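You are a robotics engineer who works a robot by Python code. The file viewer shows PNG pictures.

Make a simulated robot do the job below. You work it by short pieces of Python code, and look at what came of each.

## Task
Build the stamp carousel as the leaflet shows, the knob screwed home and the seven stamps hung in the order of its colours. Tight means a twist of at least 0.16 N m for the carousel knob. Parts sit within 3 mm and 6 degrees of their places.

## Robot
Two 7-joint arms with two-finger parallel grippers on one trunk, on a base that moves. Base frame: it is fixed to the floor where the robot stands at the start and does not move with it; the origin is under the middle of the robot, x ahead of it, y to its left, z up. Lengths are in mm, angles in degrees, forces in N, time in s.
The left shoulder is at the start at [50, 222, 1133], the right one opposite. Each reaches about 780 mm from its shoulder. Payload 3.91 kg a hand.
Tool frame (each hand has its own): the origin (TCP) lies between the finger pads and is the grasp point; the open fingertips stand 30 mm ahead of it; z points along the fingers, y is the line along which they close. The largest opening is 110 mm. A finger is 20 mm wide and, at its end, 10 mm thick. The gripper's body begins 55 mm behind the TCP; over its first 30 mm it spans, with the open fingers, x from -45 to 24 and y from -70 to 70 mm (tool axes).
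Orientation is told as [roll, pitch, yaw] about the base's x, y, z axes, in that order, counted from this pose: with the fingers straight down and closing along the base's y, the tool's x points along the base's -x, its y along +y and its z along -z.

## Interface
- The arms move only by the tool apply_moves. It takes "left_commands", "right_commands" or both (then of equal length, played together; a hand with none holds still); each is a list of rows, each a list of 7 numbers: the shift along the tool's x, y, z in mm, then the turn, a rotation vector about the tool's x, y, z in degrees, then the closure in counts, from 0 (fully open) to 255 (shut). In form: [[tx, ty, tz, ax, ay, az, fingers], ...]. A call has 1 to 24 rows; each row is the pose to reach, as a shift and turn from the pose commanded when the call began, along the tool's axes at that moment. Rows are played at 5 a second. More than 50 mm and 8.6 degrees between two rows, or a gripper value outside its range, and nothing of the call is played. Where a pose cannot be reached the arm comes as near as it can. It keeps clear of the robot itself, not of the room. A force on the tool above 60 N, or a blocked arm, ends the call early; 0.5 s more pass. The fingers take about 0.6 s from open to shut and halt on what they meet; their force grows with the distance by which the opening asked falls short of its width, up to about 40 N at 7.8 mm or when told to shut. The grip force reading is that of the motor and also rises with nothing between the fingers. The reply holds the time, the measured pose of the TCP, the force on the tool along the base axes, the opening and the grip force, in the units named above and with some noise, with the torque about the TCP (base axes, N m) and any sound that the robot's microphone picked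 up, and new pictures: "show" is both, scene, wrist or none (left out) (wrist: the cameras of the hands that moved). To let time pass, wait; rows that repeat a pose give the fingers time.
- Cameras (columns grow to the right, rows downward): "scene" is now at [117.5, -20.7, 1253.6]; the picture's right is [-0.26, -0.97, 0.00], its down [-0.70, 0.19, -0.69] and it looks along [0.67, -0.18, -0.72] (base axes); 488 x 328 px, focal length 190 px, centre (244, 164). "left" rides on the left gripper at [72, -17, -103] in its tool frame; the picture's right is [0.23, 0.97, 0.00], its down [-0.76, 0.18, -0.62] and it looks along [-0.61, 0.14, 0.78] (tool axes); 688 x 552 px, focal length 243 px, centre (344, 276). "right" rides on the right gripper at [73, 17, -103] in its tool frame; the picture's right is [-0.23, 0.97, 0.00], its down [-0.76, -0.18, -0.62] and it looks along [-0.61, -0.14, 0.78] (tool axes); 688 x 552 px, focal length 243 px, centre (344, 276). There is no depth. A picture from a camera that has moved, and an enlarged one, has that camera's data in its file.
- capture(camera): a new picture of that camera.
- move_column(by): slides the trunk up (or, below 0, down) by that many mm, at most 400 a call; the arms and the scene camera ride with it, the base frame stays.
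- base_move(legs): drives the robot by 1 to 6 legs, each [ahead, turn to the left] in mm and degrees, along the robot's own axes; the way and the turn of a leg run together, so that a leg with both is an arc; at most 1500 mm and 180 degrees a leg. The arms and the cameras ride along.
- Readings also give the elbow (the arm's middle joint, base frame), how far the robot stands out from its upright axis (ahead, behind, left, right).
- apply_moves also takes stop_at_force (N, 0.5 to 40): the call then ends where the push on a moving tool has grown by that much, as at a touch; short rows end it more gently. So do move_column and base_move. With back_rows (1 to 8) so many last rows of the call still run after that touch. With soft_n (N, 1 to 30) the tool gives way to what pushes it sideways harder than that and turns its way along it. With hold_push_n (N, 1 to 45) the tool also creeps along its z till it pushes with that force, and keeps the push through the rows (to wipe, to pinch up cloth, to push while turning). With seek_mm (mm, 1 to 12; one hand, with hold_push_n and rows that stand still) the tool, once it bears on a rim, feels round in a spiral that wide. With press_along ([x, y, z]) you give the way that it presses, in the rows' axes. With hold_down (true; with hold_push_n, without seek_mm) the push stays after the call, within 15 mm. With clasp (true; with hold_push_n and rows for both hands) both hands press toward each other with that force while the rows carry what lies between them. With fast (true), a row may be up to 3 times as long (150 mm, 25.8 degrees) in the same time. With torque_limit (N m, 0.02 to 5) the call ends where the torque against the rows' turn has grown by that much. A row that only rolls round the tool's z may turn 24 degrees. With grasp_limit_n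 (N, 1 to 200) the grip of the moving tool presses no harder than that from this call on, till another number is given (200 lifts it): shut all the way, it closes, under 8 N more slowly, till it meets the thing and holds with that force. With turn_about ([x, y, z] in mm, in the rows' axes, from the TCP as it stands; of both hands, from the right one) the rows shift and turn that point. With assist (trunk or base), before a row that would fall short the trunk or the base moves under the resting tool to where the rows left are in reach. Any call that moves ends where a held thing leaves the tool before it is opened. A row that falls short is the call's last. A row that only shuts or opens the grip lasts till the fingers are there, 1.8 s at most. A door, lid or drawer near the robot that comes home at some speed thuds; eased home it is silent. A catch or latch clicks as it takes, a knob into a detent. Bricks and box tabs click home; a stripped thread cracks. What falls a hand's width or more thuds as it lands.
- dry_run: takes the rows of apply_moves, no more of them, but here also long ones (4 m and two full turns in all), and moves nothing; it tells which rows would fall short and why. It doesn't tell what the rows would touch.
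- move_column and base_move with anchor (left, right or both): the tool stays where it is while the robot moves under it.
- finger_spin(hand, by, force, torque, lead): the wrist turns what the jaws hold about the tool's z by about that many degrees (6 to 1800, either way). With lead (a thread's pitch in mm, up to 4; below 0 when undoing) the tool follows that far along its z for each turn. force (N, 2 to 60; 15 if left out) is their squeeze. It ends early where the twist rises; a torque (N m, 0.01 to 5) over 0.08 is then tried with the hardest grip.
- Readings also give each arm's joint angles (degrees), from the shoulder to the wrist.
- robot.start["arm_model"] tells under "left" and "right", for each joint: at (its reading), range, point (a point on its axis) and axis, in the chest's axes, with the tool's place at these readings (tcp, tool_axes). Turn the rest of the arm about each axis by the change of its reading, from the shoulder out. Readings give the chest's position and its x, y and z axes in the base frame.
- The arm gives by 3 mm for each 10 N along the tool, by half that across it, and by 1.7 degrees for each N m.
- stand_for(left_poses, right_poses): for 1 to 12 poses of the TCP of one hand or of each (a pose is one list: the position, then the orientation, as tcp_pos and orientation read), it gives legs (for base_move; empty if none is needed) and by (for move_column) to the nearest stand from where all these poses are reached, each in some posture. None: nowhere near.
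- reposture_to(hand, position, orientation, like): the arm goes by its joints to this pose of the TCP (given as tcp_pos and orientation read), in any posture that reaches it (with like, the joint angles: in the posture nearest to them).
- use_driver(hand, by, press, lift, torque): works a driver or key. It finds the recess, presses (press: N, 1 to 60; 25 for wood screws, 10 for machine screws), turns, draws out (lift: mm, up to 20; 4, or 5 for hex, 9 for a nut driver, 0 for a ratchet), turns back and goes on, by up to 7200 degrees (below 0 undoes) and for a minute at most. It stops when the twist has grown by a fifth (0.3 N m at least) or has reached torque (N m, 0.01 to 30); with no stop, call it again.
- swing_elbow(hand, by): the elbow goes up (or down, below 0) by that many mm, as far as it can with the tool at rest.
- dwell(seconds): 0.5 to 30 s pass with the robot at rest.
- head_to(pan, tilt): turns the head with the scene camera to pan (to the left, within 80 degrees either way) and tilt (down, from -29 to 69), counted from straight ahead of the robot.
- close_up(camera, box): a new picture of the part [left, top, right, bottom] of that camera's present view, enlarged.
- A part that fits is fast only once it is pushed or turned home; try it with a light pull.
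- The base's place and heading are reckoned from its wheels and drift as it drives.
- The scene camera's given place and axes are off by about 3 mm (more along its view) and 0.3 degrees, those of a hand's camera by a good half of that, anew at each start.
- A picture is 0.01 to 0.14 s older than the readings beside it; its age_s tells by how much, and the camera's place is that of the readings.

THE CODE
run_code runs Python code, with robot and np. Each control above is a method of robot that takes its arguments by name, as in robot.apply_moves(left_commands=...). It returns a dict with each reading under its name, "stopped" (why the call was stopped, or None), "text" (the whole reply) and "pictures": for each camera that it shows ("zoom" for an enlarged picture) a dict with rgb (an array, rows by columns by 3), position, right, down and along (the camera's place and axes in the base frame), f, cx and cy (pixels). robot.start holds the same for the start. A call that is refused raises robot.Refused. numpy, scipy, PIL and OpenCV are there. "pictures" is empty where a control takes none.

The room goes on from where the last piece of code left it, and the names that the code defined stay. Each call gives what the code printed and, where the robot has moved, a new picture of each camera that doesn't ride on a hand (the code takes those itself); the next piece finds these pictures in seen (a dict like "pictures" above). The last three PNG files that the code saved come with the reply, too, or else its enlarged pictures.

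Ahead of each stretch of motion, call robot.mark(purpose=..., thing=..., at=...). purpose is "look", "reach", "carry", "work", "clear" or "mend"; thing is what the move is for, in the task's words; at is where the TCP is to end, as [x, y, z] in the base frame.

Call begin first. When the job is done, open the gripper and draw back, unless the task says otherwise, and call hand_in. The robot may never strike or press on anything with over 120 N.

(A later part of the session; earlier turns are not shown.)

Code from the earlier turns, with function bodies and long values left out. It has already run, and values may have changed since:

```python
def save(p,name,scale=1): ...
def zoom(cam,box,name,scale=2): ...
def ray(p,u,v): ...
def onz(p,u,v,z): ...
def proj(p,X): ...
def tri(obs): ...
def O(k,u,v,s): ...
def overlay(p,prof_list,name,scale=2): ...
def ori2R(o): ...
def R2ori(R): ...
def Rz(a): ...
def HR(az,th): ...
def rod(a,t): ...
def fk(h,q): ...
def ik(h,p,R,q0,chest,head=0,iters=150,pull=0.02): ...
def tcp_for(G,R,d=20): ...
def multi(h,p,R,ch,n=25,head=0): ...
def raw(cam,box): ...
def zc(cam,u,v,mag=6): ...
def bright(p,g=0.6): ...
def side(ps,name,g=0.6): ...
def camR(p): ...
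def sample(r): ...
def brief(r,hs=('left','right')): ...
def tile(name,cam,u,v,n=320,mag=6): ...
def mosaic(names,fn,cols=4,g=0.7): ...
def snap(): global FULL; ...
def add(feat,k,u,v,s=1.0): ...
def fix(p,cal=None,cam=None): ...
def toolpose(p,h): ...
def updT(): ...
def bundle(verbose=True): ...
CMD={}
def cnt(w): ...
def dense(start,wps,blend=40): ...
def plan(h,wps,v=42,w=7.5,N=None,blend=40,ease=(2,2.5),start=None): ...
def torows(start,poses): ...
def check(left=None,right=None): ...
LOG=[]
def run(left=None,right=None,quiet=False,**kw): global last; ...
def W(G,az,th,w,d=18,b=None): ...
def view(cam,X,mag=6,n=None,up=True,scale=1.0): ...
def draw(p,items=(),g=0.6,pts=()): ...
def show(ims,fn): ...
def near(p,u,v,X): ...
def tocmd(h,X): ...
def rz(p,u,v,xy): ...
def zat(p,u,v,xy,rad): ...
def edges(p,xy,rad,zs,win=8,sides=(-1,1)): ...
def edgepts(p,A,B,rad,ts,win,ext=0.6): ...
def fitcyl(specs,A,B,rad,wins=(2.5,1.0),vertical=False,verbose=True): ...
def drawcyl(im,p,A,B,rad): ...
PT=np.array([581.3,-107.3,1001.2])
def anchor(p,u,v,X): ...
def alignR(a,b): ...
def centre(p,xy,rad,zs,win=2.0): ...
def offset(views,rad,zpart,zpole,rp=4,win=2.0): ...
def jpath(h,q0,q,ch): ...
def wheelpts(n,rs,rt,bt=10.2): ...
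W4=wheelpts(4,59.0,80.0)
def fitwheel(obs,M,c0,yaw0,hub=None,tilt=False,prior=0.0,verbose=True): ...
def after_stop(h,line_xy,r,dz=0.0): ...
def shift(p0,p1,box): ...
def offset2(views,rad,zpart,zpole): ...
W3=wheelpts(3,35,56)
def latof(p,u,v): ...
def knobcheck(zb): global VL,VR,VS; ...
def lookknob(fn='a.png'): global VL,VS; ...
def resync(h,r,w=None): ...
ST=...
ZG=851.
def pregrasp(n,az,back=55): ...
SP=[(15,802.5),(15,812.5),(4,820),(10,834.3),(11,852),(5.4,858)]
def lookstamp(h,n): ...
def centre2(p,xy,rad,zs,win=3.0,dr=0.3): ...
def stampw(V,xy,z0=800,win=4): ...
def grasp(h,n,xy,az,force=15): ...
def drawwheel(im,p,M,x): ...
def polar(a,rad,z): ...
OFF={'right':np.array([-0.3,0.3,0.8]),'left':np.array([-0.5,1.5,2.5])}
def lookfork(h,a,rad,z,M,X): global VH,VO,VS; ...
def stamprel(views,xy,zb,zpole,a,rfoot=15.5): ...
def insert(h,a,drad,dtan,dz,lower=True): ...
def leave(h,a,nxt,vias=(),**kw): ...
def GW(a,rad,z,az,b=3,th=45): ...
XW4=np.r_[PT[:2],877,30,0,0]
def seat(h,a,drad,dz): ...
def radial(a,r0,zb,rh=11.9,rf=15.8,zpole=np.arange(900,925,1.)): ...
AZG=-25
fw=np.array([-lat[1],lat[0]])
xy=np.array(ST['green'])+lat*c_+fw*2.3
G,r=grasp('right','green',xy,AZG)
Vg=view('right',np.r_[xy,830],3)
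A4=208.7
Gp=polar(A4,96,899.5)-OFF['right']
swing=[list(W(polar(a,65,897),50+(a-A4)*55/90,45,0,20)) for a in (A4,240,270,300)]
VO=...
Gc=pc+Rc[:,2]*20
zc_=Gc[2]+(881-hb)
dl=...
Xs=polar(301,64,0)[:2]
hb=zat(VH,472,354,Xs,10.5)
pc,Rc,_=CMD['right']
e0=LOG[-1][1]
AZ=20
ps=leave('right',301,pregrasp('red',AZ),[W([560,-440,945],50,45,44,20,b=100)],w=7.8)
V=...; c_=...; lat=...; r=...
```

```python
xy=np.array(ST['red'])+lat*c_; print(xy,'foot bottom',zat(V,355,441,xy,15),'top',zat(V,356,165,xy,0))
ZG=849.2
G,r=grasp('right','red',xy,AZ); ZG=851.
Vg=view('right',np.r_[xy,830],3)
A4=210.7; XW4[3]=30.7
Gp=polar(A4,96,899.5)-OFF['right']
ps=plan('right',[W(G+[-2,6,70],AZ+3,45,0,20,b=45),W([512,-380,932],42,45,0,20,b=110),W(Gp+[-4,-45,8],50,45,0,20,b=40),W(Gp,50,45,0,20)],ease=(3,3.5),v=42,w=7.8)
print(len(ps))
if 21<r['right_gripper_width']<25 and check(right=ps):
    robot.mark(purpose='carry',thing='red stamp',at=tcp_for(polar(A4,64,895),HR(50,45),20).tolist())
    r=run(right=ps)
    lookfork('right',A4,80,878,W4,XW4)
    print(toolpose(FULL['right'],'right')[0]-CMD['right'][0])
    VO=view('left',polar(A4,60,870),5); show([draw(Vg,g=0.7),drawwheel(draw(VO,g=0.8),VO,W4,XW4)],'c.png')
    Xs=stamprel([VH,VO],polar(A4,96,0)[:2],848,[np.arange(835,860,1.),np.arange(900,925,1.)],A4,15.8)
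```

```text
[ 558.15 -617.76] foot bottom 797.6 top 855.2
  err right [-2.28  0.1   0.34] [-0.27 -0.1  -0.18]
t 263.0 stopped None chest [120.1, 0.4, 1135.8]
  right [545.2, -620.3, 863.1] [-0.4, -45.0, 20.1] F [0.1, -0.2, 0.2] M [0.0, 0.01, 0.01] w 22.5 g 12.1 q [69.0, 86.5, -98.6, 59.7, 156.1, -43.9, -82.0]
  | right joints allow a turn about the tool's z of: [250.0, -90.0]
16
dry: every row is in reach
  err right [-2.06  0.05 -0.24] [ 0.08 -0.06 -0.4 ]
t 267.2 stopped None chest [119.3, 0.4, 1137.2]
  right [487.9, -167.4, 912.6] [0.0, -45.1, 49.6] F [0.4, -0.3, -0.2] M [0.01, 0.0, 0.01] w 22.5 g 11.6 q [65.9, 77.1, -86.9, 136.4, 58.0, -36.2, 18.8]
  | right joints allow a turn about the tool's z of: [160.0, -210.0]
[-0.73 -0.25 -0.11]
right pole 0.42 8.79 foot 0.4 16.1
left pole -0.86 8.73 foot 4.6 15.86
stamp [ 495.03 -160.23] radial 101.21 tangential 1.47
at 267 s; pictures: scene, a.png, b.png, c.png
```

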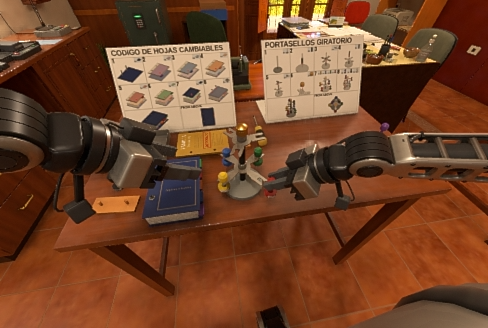

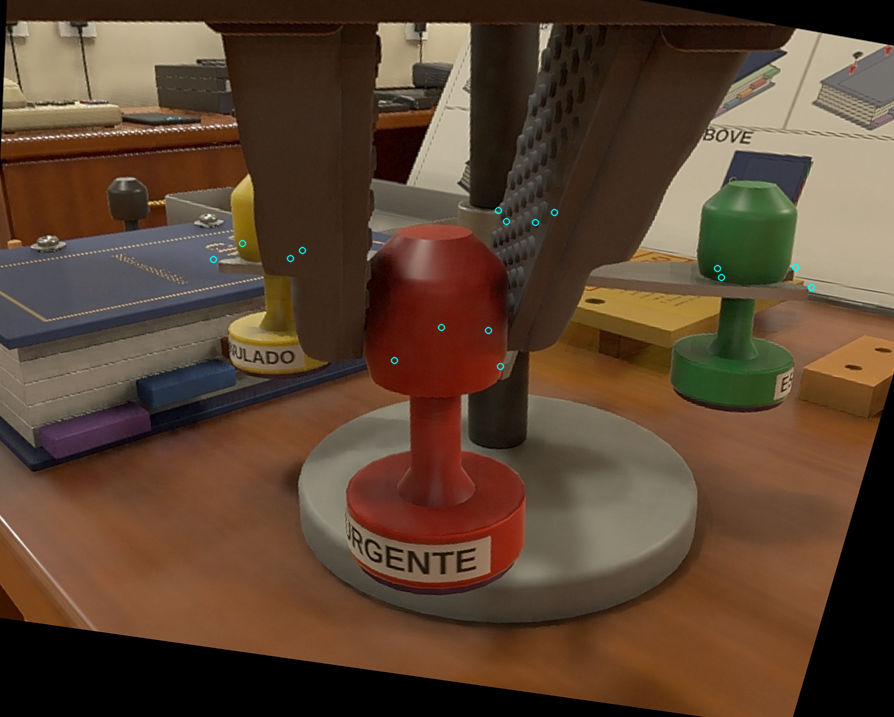

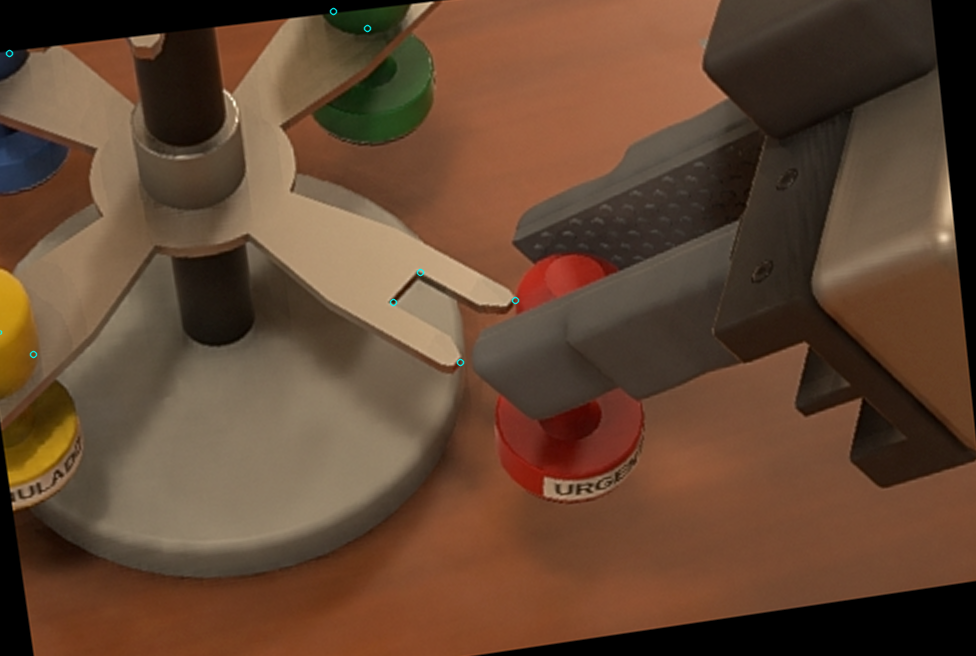

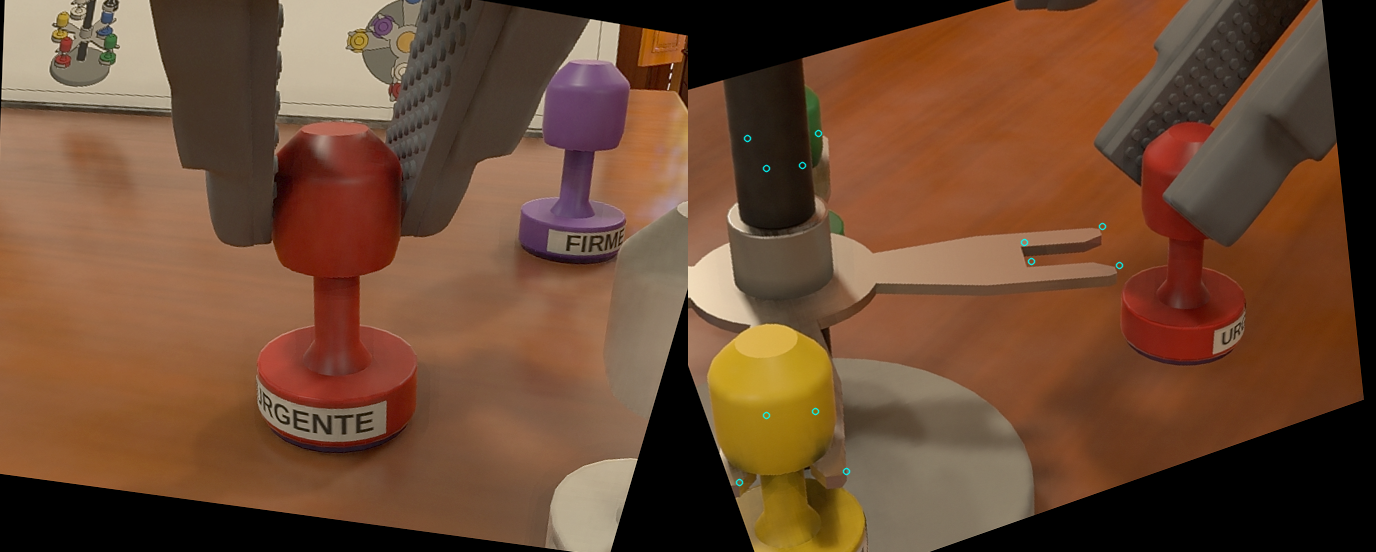

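```python
Xs=stamprel([VH,VO],Xs,848,[np.arange(835,860,1.),np.arange(900,925,1.)],A4,15.8)
hb=zat(VH,436,397,Xs,10.5); print('head bottom (hand cam)',hb,'left cam',zat(VO,1185-688,240,Xs,10.5))
e=np.array([np.cos(np.radians(A4)),np.sin(np.radians(A4))]); t=np.array([-e[1],e[0]]); dd=Xs-PT[:2]
r=insert('right',A4,dd@e-64.4,dd@t,hb-876.3)
lookfork('right',A4,64,878,W4,XW4)
VO=view('left',polar(A4,45,870),5); show([drawwheel(draw(VO,g=0.8),VO,W4,XW4)],'c.png')
Xs=stamprel([VH,VO],polar(A4,64,0)[:2],843,[np.arange(835,860,1.),np.arange(900,925,1.)],A4,15.8)
```

```text
right pole 0.42 8.79 foot 0.14 15.52
left pole -0.86 8.73 foot 0.02 15.98
stamp [ 495.05 -160.4 ] radial 101.27 tangential 1.62
head bottom (hand cam) 883.4 left cam 881.1
  err right [-1.04 -0.98  1.76] [ 0.02  0.17 -0.46]
t 269.7 stopped None chest [119.3, 0.4, 1137.2]
  right [519.8, -148.2, 907.5] [0.2, -44.9, 49.4] F [0.2, -0.1, -0.8] M [-0.01, 0.0, -0.03] w 22.5 g 11.7 q [66.3, 69.0, -85.8, 130.2, 57.7, -38.4, 20.2]
  | right joints allow a turn about the tool's z of: [160.0, -230.0]
right pole 1.58 8.59 foot -0.14 15.76
left pole -0.78 8.73 foot 0.12 15.92
stamp [ 526.12 -139.92] radial 64.1 tangential -0.12
at 270 s; pictures: scene, a.png, b.png, c.png
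```

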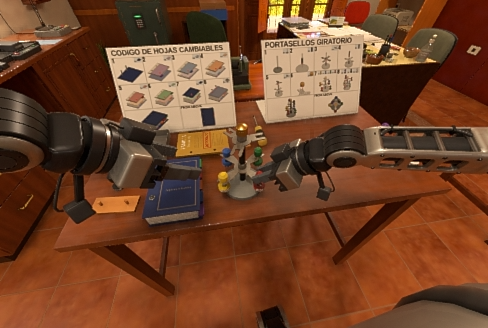

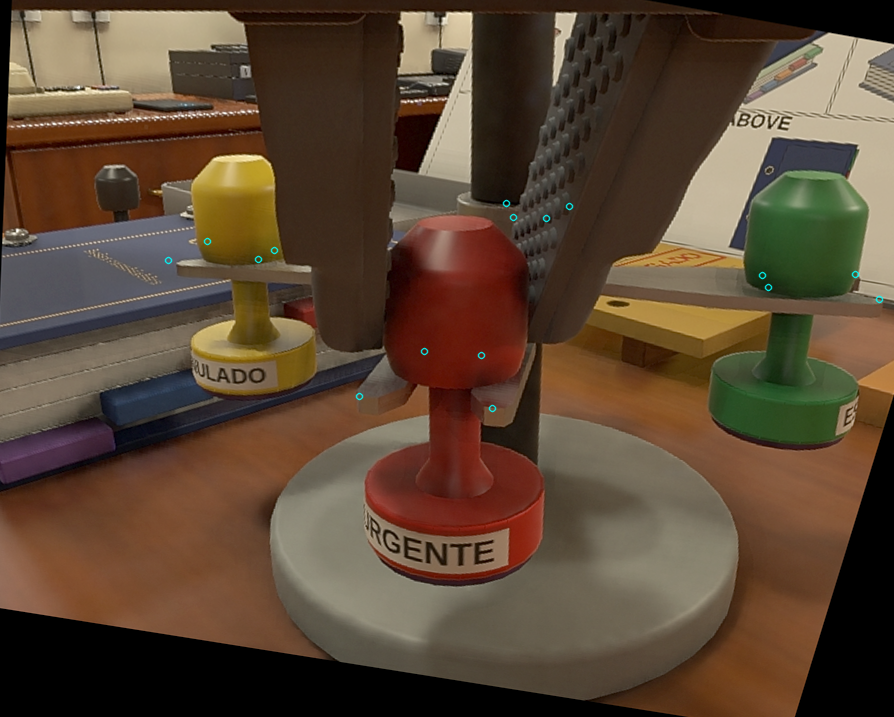

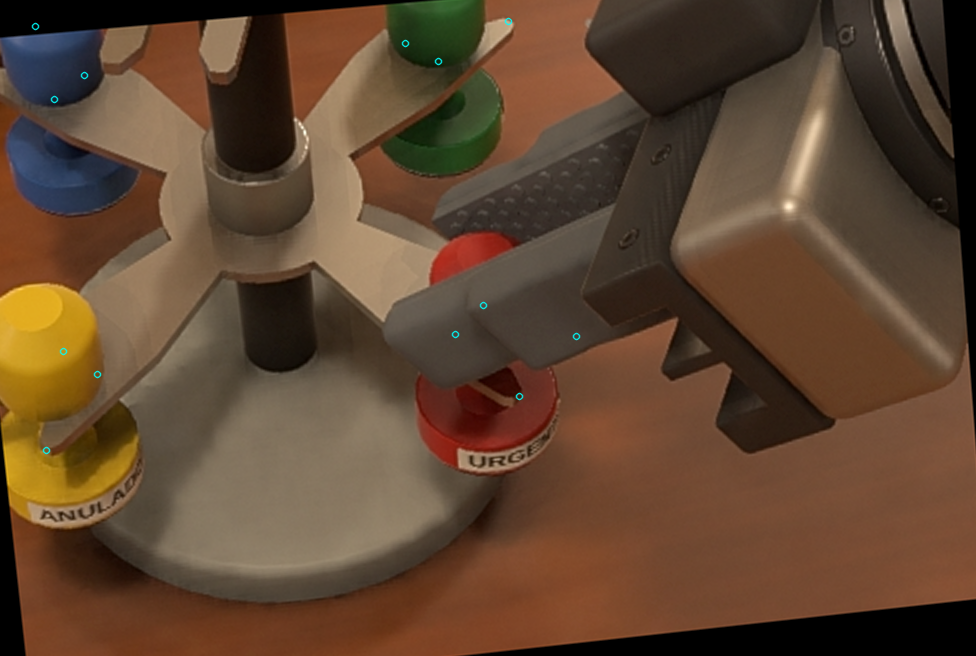

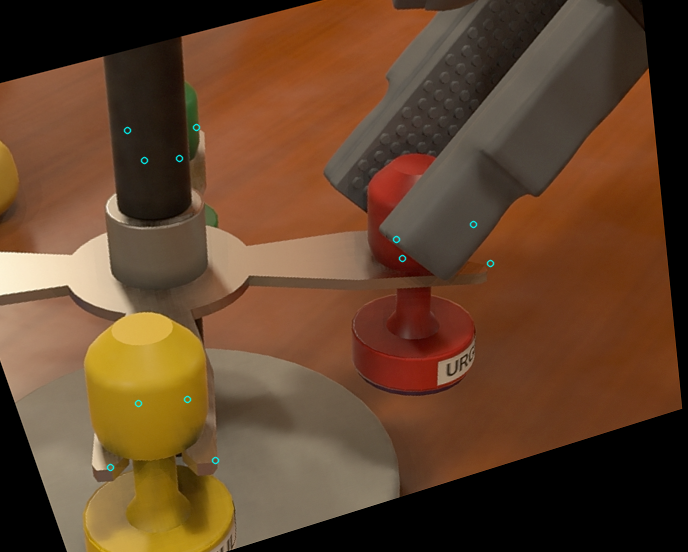

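```python
AZ=-28
ps=leave('right',A4,pregrasp('purple',AZ),[W([530,-400,945],25,45,44,20,b=100)],w=7.8)
if check(right=ps+[list(W(np.r_[ST['purple'],ZG],AZ,45,44,20))]):
    robot.mark(purpose='reach',thing='purple stamp',at=tcp_for(np.r_[ST['purple'],ZG],HR(AZ,45),20).tolist())
    r=run(right=ps)
    V=view('right',np.r_[ST['purple'],830],3.6); c_,lat,_=stampw(V,ST['purple'])
    XW3=np.r_[PT[:2],971,31,0,0]
    VS=view('scene',np.r_[PT[:2],935],4,scale=2); VL=view('left',np.r_[PT[:2],930],3)
    show([draw(V,[(ST['purple'],SP)],g=0.7),drawwheel(draw(VL,g=0.8),VL,W3,XW3)],'a.png'); show([drawwheel(drawwheel(draw(VS,g=0.9),VS,W4,XW4),VS,W3,XW3)],'b.png')
```

```text
19 [[530.0, -136.0, 892.0], [530.0, -136.0, 892.0], [526.0, -141.0, 896.0], [516.0, -153.0, 908.0], [505.0, -181.0, 922.0], [509.0, -221.0, 927.0], [514.0, -262.0, 931.0], [519.0, -302.0, 935.0], [525.0, -343.0, 938.0], [534.0, -384.0, 938.0], [544.0, -421.0, 936.0], [555.0, -456.0, 931.0], [569.0, -492.0, 925.0], [583.0, -528.0, 917.0], [598.0, -564.0, 909.0], [612.0, -600.0, 902.0], [623.0, -629.0, 895.0], [630.0, -647.0, 891.0], [633.0, -653.0, 890.0]]
dry: every row is in reach
  err right [-4.27 -2.3   1.27] [ 0.09  0.18 -0.2 ]
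  resync right
t 274.2 stopped None chest [119.2, 0.4, 1137.7]
  right [615.9, -648.9, 905.3] [0.0, -44.8, -28.2] F [-0.1, -1.1, -0.1] M [0.0, -0.01, 0.02] w 43.7 g 0.0 q [65.2, 81.1, -79.8, 70.7, 69.1, -33.7, 31.1]
  | right joints allow a turn about the tool's z of: [140.0, -200.0]
right foot [ 0.74 16.28] neck [0.58 4.44] head [ 0.66 12.02]
at 274 s; pictures: scene, a.png, b.png
```

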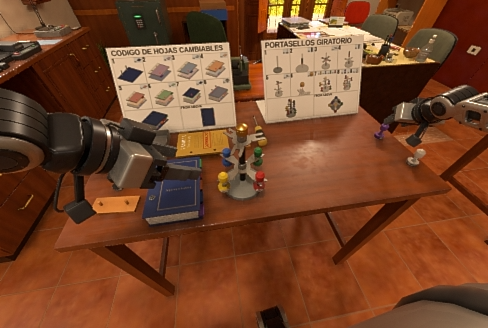

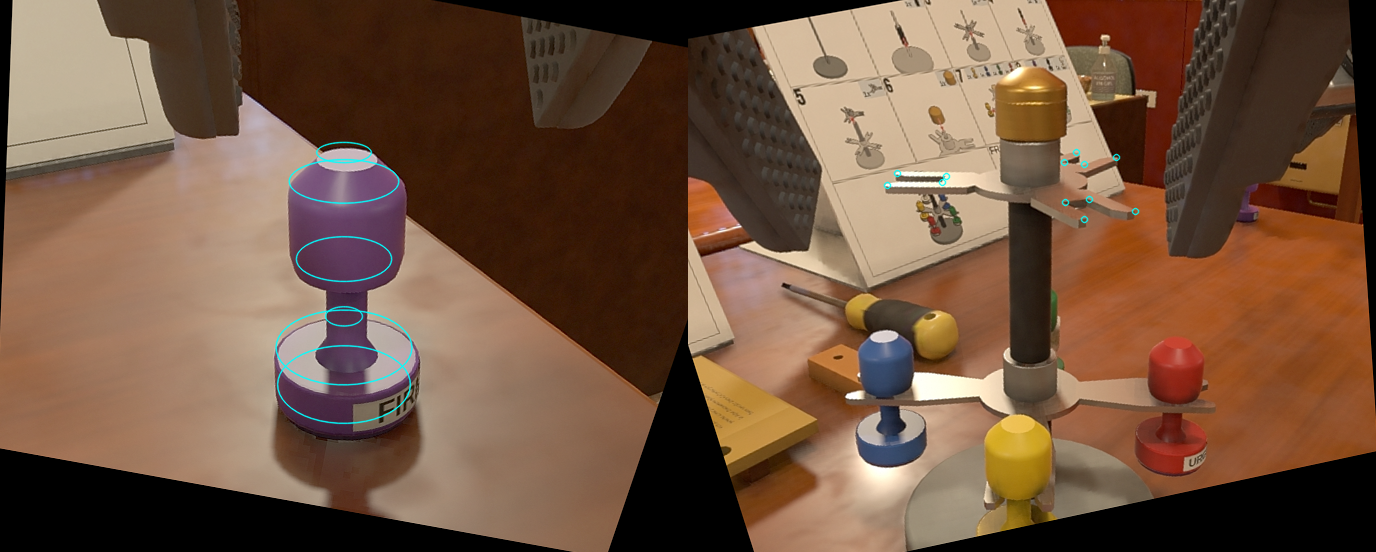

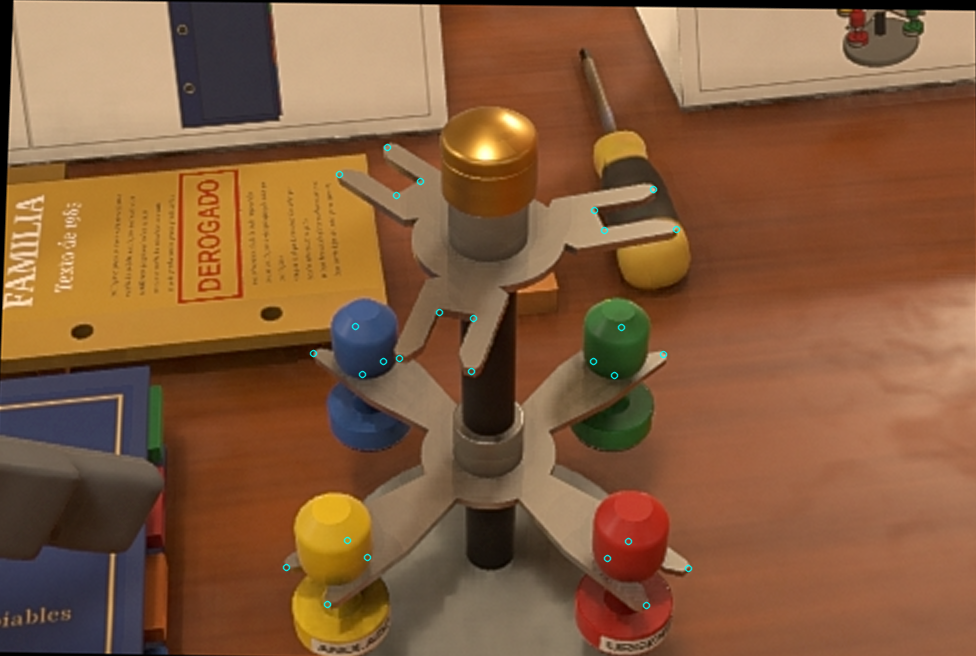

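```python
fw=np.array([-lat[1],lat[0]]); xy=np.array(ST['purple'])+lat*c_-fw*0.8; print(xy,'foot bottom',zat(V,347,440,xy,15),'top',zat(V,347,160,xy,0))
ZG=849.8
G,r=grasp('right','purple',xy,AZ); ZG=851.
Vg=view('right',np.r_[xy,830],3)
A3=271.
Gp=polar(A3,72,993)-np.array([0,0,0.5])
ps=plan('right',[W(G+[-4,8,70],AZ+5,45,0,20,b=45),W([610,-370,990],50,45,0,20,b=110),W(polar(A3,125,997),80,45,0,20,b=30),W(Gp,82,45,0,20)],ease=(3,3.5),v=42,w=7.9)
print(len(ps))
if 21<r['right_gripper_width']<25 and check(right=ps):
    robot.mark(purpose='carry',thing='purple stamp',at=tcp_for(polar(A3,40.5,988.5),HR(82,45),20).tolist())
    r=run(right=ps)
    lookfork('right',A3,52,972,W3,XW3)
    print(toolpose(FULL['right'],'right')[0]-CMD['right'][0])
    VO=view('left',polar(A3,40,965),5); show([draw(Vg,g=0.7),drawwheel(draw(VO,g=0.8),VO,W3,XW3)],'c.png')
    Xs=stamprel([VH,VS],polar(A3,72,0)[:2],942,[np.arange(905,925,1.),np.arange(915,935,1.)],A3,15.8)
```

```text
[ 665.97 -671.62] foot bottom 798.5 top 856.6
  err right [ 3.2   1.31 -0.85] [-0.3   0.04  0.02]
t 277.0 stopped None chest [119.3, 0.4, 1137.7]
  right [656.6, -664.7, 862.9] [-0.4, -45.1, -27.7] F [-0.6, -0.4, 0.0] M [-0.03, -0.05, 0.04] w 22.6 g 11.8 q [62.9, 68.2, -78.9, 50.2, 78.4, -28.7, 17.6]
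  | right joints allow a turn about the tool's z of: [150.0, -190.0]
20
dry: every row is in reach
  err right [ 3.91  2.19 -1.44] [-0.19  0.1  -0.33]
t 281.5 stopped None chest [119.2, 0.5, 1136.9]
  right [584.5, -191.1, 1005.2] [0.1, -44.8, 81.6] F [-0.2, 0.6, 0.0] M [0.0, -0.02, 0.01] w 22.6 g 11.5 q [75.7, 61.7, -70.8, 99.3, 117.7, -66.8, -50.5]
  | right joints allow a turn about the tool's z of: [230.0, -120.0]
[ 4.94  2.15 -1.51]
right pole 2.32 8.65 foot 3.64 16.64
scene pole 0.08 8.83 foot -0.06 15.52
stamp [ 585.93 -180.77] radial 73.54 tangential 3.35
at 282 s; pictures: scene, a.png, b.png, c.png
```

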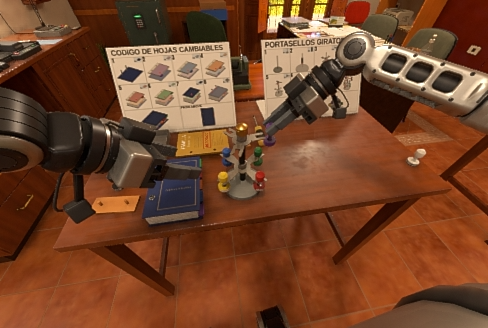

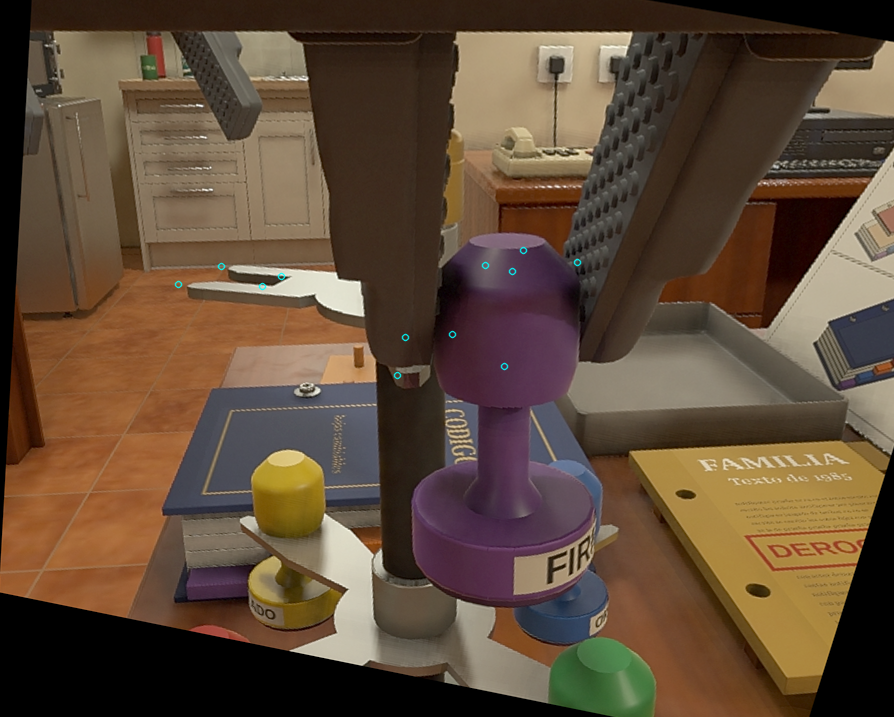

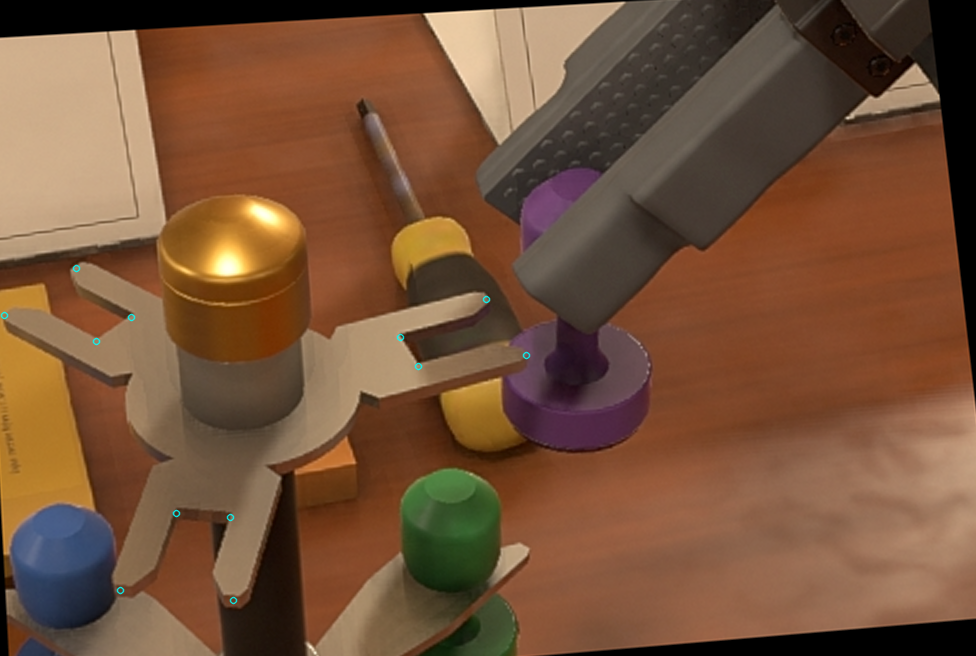

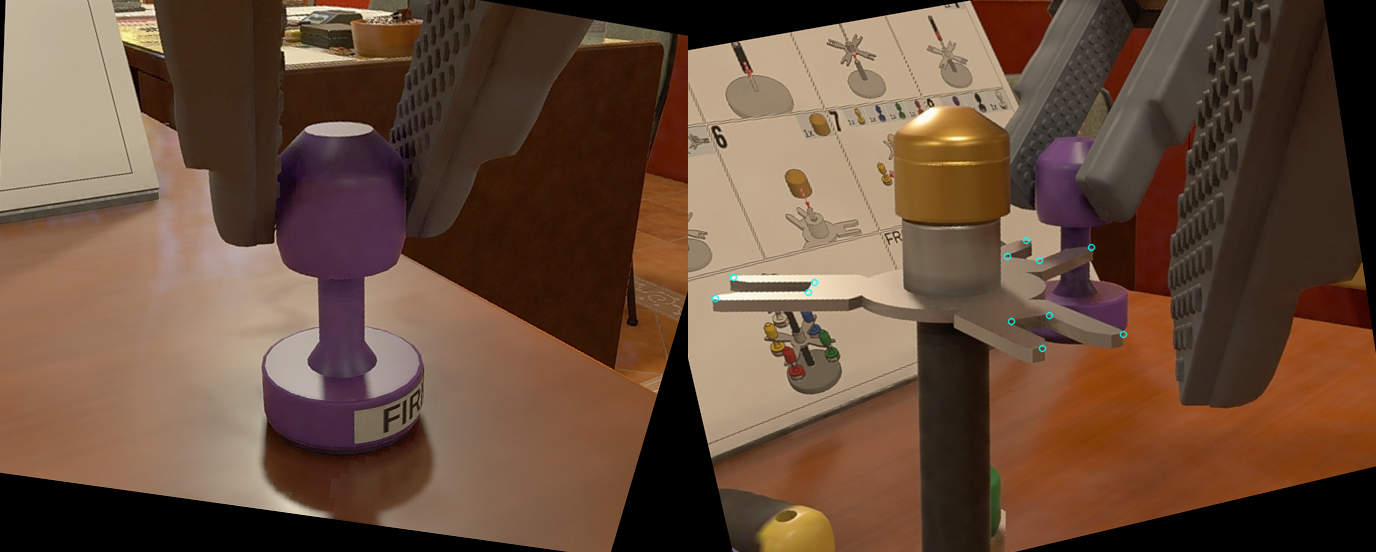

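```python
Xs=stamprel([VH,VS],Xs,942,[np.arange(905,925,1.),np.arange(915,935,1.)],A3,16)
hb=zat(VH,505,408,Xs,10.5); print('head bottom (hand cam)',hb,'left cam',zat(VO,1072-688,228,Xs,10.5),'plate',rz(VH,410,373,PT[:2]+(Rz(A3)@[56,-10.2,0])[:2]))
e=np.array([np.cos(np.radians(A3)),np.sin(np.radians(A3))]); t=np.array([-e[1],e[0]]); dd=Xs-PT[:2]
r=insert('right',A3,dd@e-40.8,dd@t,min(hb-970.6,6))
lookfork('right',A3,40,972,W3,XW3)
Xs=stamprel([VH,VS],polar(A3,40.5,0)[:2],937,[np.arange(900,915,1.),np.arange(915,935,1.)],A3,16)
radial(A3,40.5,937,11.9,15.9,np.arange(915,935,1.))
```

```text
right pole 2.32 8.65 foot -0.86 15.78
scene pole 0.08 8.83 foot -0.1 15.56
stamp [ 585.17 -180.31] radial 73.07 tangential 2.59
head bottom (hand cam) 974.9 left cam 974.2 plate (2.4, 971.3)
  err right [4.17 2.17 0.06] [ 0.21  0.04 -0.13]
t 283.8 stopped None chest [119.2, 0.5, 1136.9]
  right [581.6, -158.9, 1002.4] [0.1, -45.2, 81.8] F [-0.2, -0.5, 0.2] M [-0.01, -0.03, 0.01] w 22.6 g 12.4 q [75.4, 58.7, -71.2, 101.9, 114.6, -63.8, -45.5]
  | right joints allow a turn about the tool's z of: [250.0, -130.0]
right pole 3.16 8.75 foot 0.48 16.16
scene pole 0.14 8.83 foot -0.48 17.2
stamp [ 582.59 -147.5 ] radial 40.21 tangential 0.59
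radial by head [37.78 39.87 41.1  41.85 41.74] by foot [41.42 41.42 39.17 40.19]
at 284 s; pictures: scene, a.png, b.png
```

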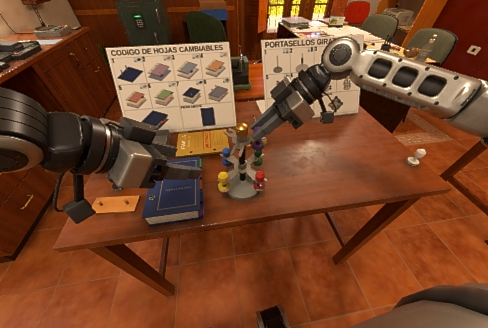

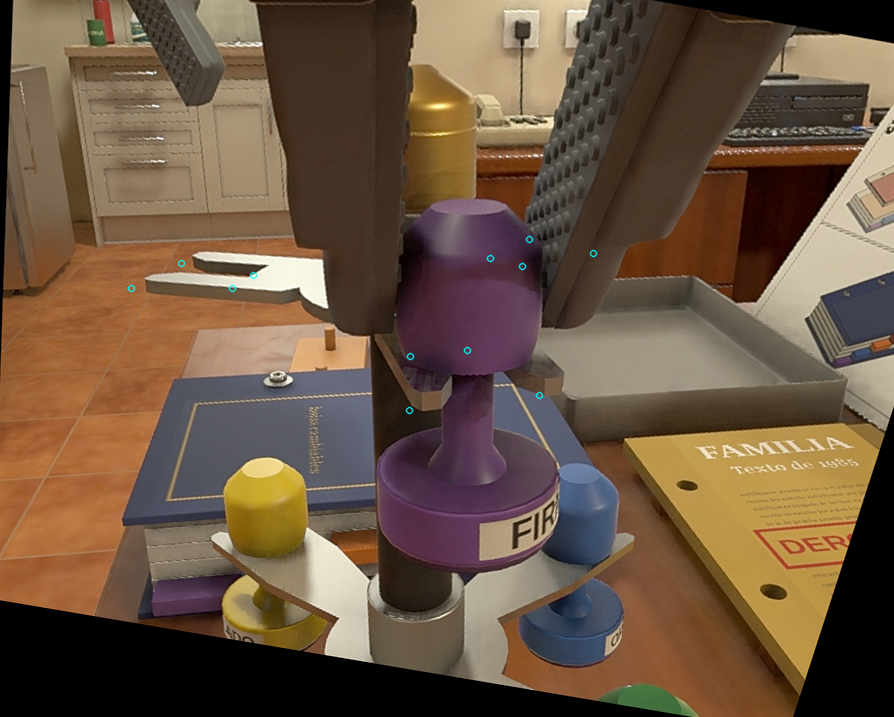

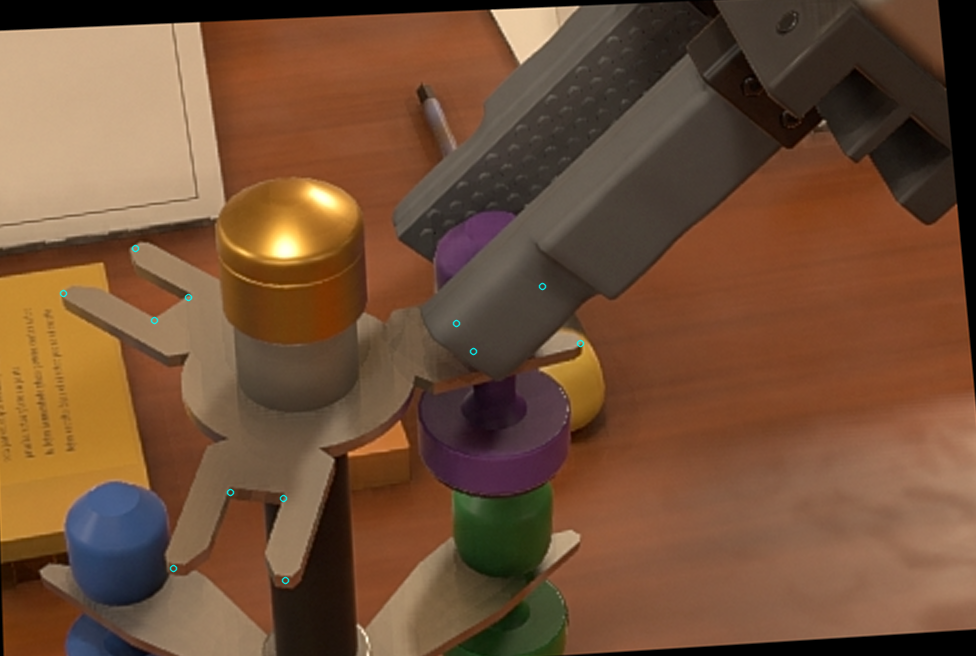

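```python
CMD['right'][0]=CMD['right'][0]+np.array([3.6,1.8,-0.7])
AZW=10
pc,Rc,_=CMD['right']; back=-np.r_[Rc[:2,2],0]; back/=np.linalg.norm(back)
ps=[[pc,Rc,cnt(30)],[pc+[0,0,0.5],Rc,cnt(38)]]
ps+=plan('right',[(pc+back*45+[0,0,22],Rc,cnt(42),25),W([530,-440,985],42,45,44,20,b=100),pregrasp('white',AZW)],start=ps[-1],ease=(3,3),w=7.8); print(len(ps))
if check(right=ps+[list(W(np.r_[ST['white'],ZG],AZW,45,44,20))]):
    robot.mark(purpose='clear',thing='purple stamp',at=ps[-1][0].tolist())
    r=run(right=ps)
    VL=view('left',np.r_[PT[:2],965],4)
    AZB=-10
    ps=plan('left',[W([560,190,990],-30,45,50,20,b=90),pregrasp('black',AZB)],ease=(2.5,3)); print(len(ps))
    if check(left=ps+[list(W(np.r_[ST['black'],ZG],AZB,45,44,20))]):
        robot.mark(purpose='reach',thing='black stamp',at=tcp_for(np.r_[ST['black'],ZG],HR(AZB,45),20).tolist())
        r=run(left=ps)
        V=view('left',np.r_[ST['black'],830],3.6); c_,lat,_=stampw(V,ST['black'])
        VS=view('scene',np.r_[PT[:2],935],4,scale=2)
        show([draw(V,[(ST['black'],SP)],g=0.6),drawwheel(draw(VL,g=0.8),VL,W3,XW3)],'a.png'); show([drawwheel(drawwheel(draw(VS,g=0.9),VS,W4,XW4),VS,W3,XW3)],'b.png')
```

```text
19
dry: every row is in reach
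  err right [-1.77  2.31  0.47] [ 0.03 -0.2  -0.1 ]
t 288.5 stopped None chest [119.2, 0.5, 1136.7]
  right [462.7, -674.4, 904.5] [0.0, -45.2, 9.9] F [-0.7, -0.2, -0.2] M [-0.02, 0.0, 0.01] w 43.3 g 0.2 q [68.9, 101.1, -96.9, 66.5, 154.7, -44.4, -77.6]
  | right joints allow a turn about the tool's z of: [250.0, -100.0]
10
dry: every row is in reach
  err left [-0.97 -0.81  0.57] [-0.45 -0.13  0.07]
t 291.2 stopped None chest [118.5, -0.6, 1139.0]
  left [613.7, 259.1, 904.6] [-0.6, -45.2, -9.5] F [0.0, 0.2, 0.7] M [0.0, -0.02, 0.0] w 44.6 g 0.0 q [58.7, 67.8, -74.3, 118.8, 37.9, -51.9, 54.9]
  | left joints allow a turn about the tool's z of: [260.0, -190.0]
left foot [-2.08 15.9 ] neck [-1.86  4.24] head [-1.86 11.72]
at 291 s; pictures: scene, a.png, b.png
```

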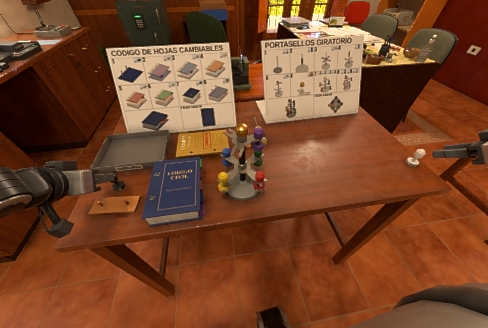

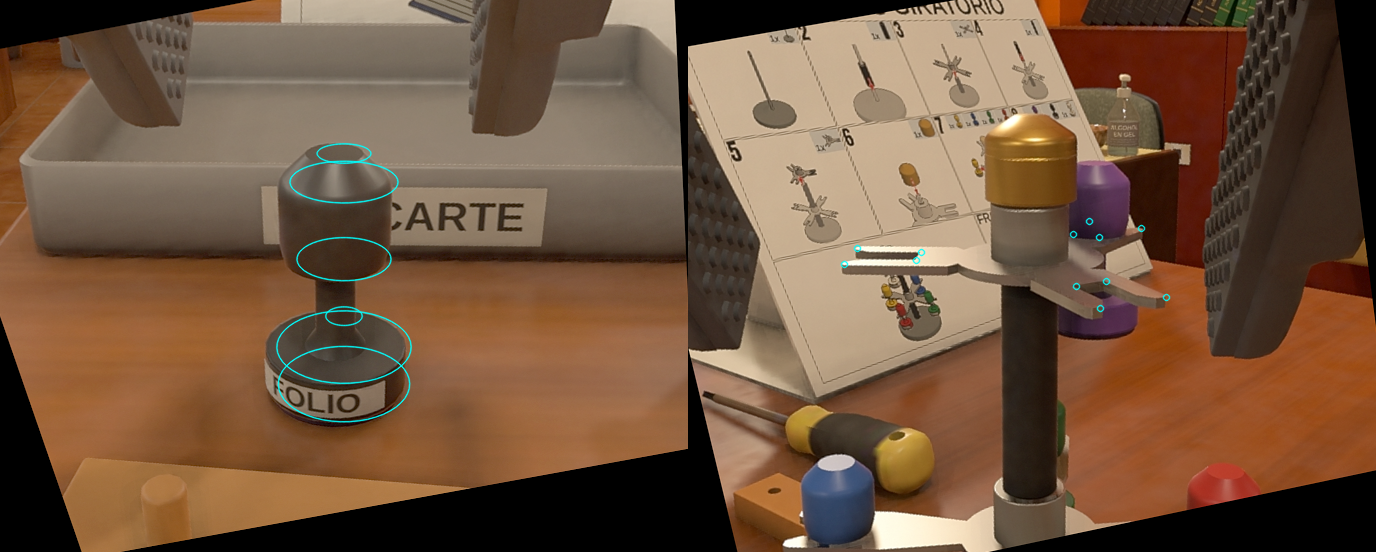

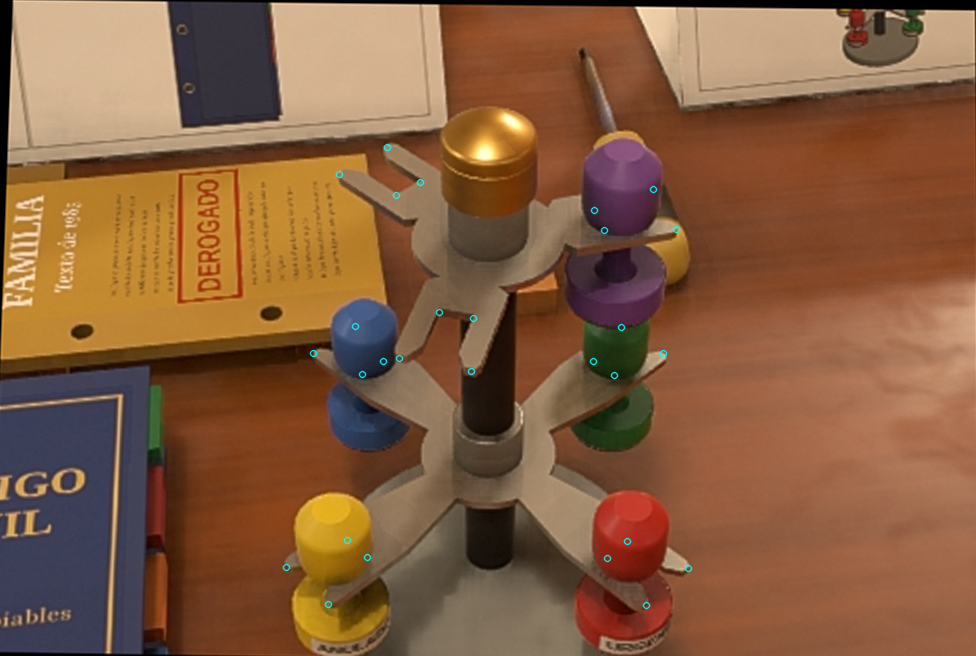

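```python
fw=np.array([-lat[1],lat[0]]); xy=np.array(ST['black'])+lat*c_+fw*1.8; print(xy,'foot bottom',zat(V,335,426,xy,15),'top',zat(V,335,150,xy,0))
G,r=grasp('left','black',xy,AZB)
Vg=view('left',np.r_[xy,830],3)
A3=151.
Gp=polar(A3,74,993.5)-np.array([-0.7,0,0.8])
ps=plan('left',[W(G+[-6,-2,80],AZB-3,45,0,20,b=50),W([560,110,995],-35,45,0,20,b=90),W(polar(A3-12,112,997),-44,45,0,20,b=30),W(Gp,-45,45,0,20)],ease=(3,3.5),v=42,w=7.9)
print(len(ps),[(p+R[:,2]*20).round(0).tolist() for p,R,g in ps])
swing=[list(W(polar(a,44,992),-45+(a-A3)*55/91,45,0,20)) for a in (A3,120,90,60)]
if 21<r['left_gripper_width']<25 and check(left=ps+swing):
    robot.mark(purpose='carry',thing='black stamp',at=tcp_for(polar(A3,42,990),HR(-45,45),20).tolist())
    r=run(left=ps)
    lookfork('left',A3,52,972,W3,XW3)
    print(toolpose(FULL['left'],'left')[0]-CMD['left'][0])
    show([draw(Vg,g=0.6)],'c.png')
```

```text
[668.85 252.4 ] foot bottom 799.9 top 857.9
  err left [-0.86  0.67  0.54] [-0.37 -0.04 -0.05]
t 294.2 stopped None chest [118.6, -0.6, 1139.0]
  left [654.8, 256.0, 865.1] [-0.5, -45.1, -9.7] F [0.3, 0.8, -0.1] M [0.02, -0.02, 0.02] w 22.4 g 11.8 q [56.8, 59.8, -75.3, 106.1, 36.1, -47.0, 52.0]
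  | left joints allow a turn about the tool's z of: [270.0, -200.0]
14 [[669.0, 253.0, 857.0], [668.0, 252.0, 878.0], [663.0, 248.0, 912.0], [645.0, 225.0, 941.0], [622.0, 194.0, 957.0], [598.0, 161.0, 971.0], [576.0, 127.0, 983.0], [555.0, 91.0, 991.0], [536.0, 54.0, 995.0], [519.0, 16.0, 996.0], [504.0, -22.0, 997.0], [506.0, -51.0, 995.0], [514.0, -66.0, 993.0], [517.0, -71.0, 993.0]]
dry: every row is in reach
  err left [0.62 1.02 3.66] [-0.27  0.13  0.02]
t 297.3 stopped None chest [118.6, 0.1, 1135.3]
  left [507.9, -60.4, 1010.5] [-0.4, -45.1, -44.7] F [0.7, -0.5, 0.2] M [0.01, -0.01, -0.01] w 22.4 g 12.3 q [78.1, 21.8, -77.7, 124.7, 48.0, -76.7, 56.7]
  | left joints allow a turn about the tool's z of: [360.0, -170.0]
[-0.95  3.21  3.22]
at 297 s; pictures: scene, a.png, b.png, c.png
```

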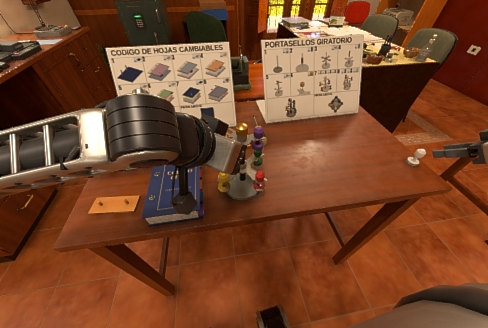

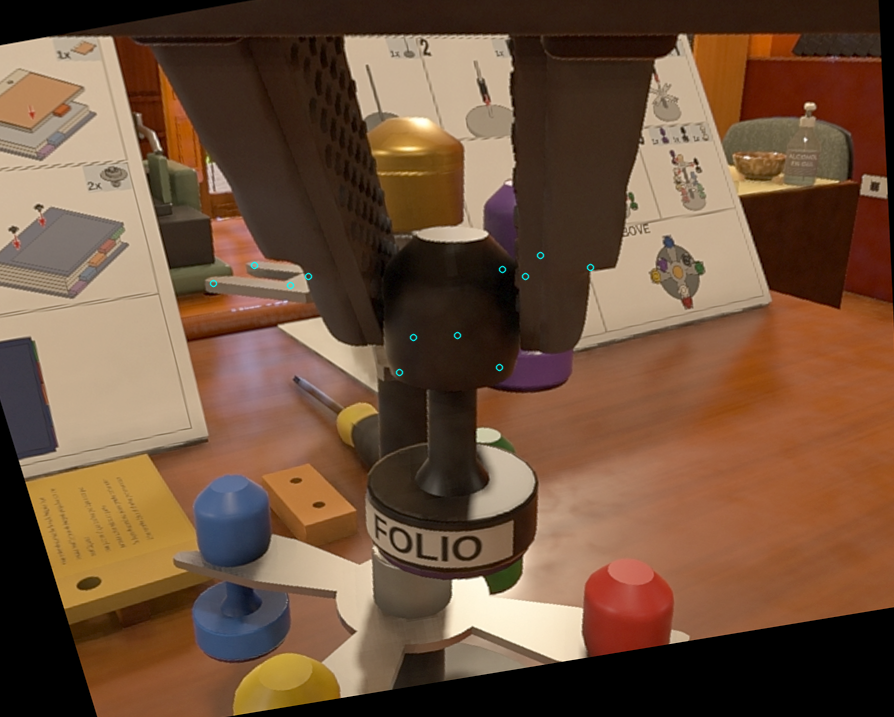

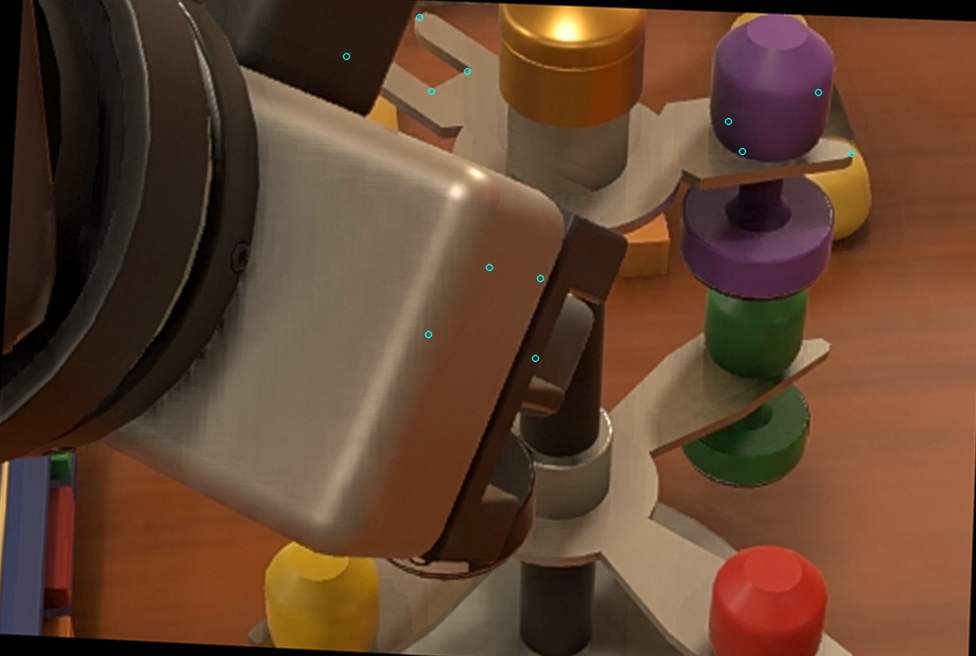

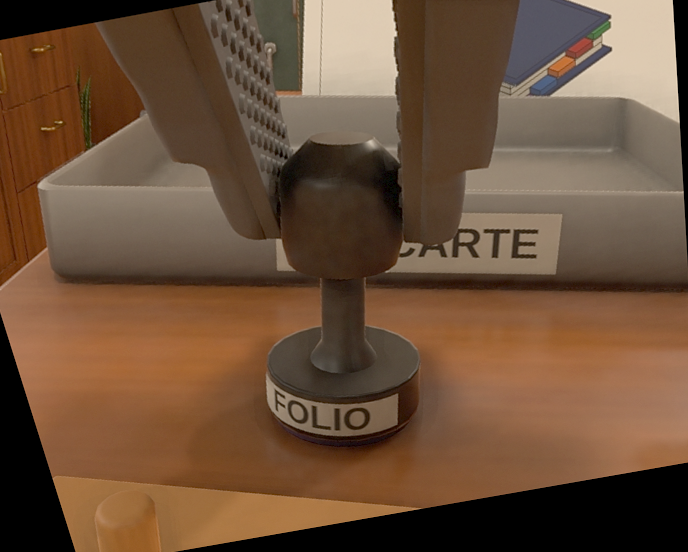

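```python
pt,Rt=toolpose(FULL['left'],'left'); Gt=pt+Rt[:,2]*20; print('G',Gt)
cb,wb,latb=centre2(VH,PT[:2],12,np.arange(880,889,.5),4); print('hub',cb,wb)
c1,w1,lat1=centre2(VH,Gt[:2],16,Gt[2]-51+np.arange(4,11,.5),5,1.2); c2,w2,_=centre2(VH,Gt[:2],4.3,Gt[2]-51+np.arange(21,30,.5),5,0.5); print('foot',c1,w1,'neck',c2,w2)
Xs=Gt[:2]+lat1*c1-latb*cb
e=np.array([np.cos(np.radians(A3)),np.sin(np.radians(A3))]); t=np.array([-e[1],e[0]]); dd=Xs-PT[:2]; print(Xs,dd@e,dd@t)
hb=zat(VH,451,391,Gt[:2],10.5); print('head bottom',hb,'plate',rz(VH,208,280,PT[:2]+(Rz(31)@[56,10.2,0])[:2]))
print('in right camera at',proj(fix(FULL['right']),np.r_[Xs,960]))
VO=view('right',np.r_[Xs,960],6); show([drawwheel(draw(VO,[(Xs,[(16,hb-31.5),(16,hb-21.5)])],g=0.7),VO,W3,XW3)],'a.png')
```

```text
G [516.39 -68.22 995.96]
hub -2.2199999999999984 11.779999999999998
foot -0.18000000000010274 16.039999999999974 neck -0.16000000000010317 4.460000000000001
[515.2  -69.88] 75.95480186436751 -0.6866865817240964
head bottom 979.0 plate (1.2, 971.8)
in right camera at [1126.94  222.55]
at 297 s; pictures: a.png
```

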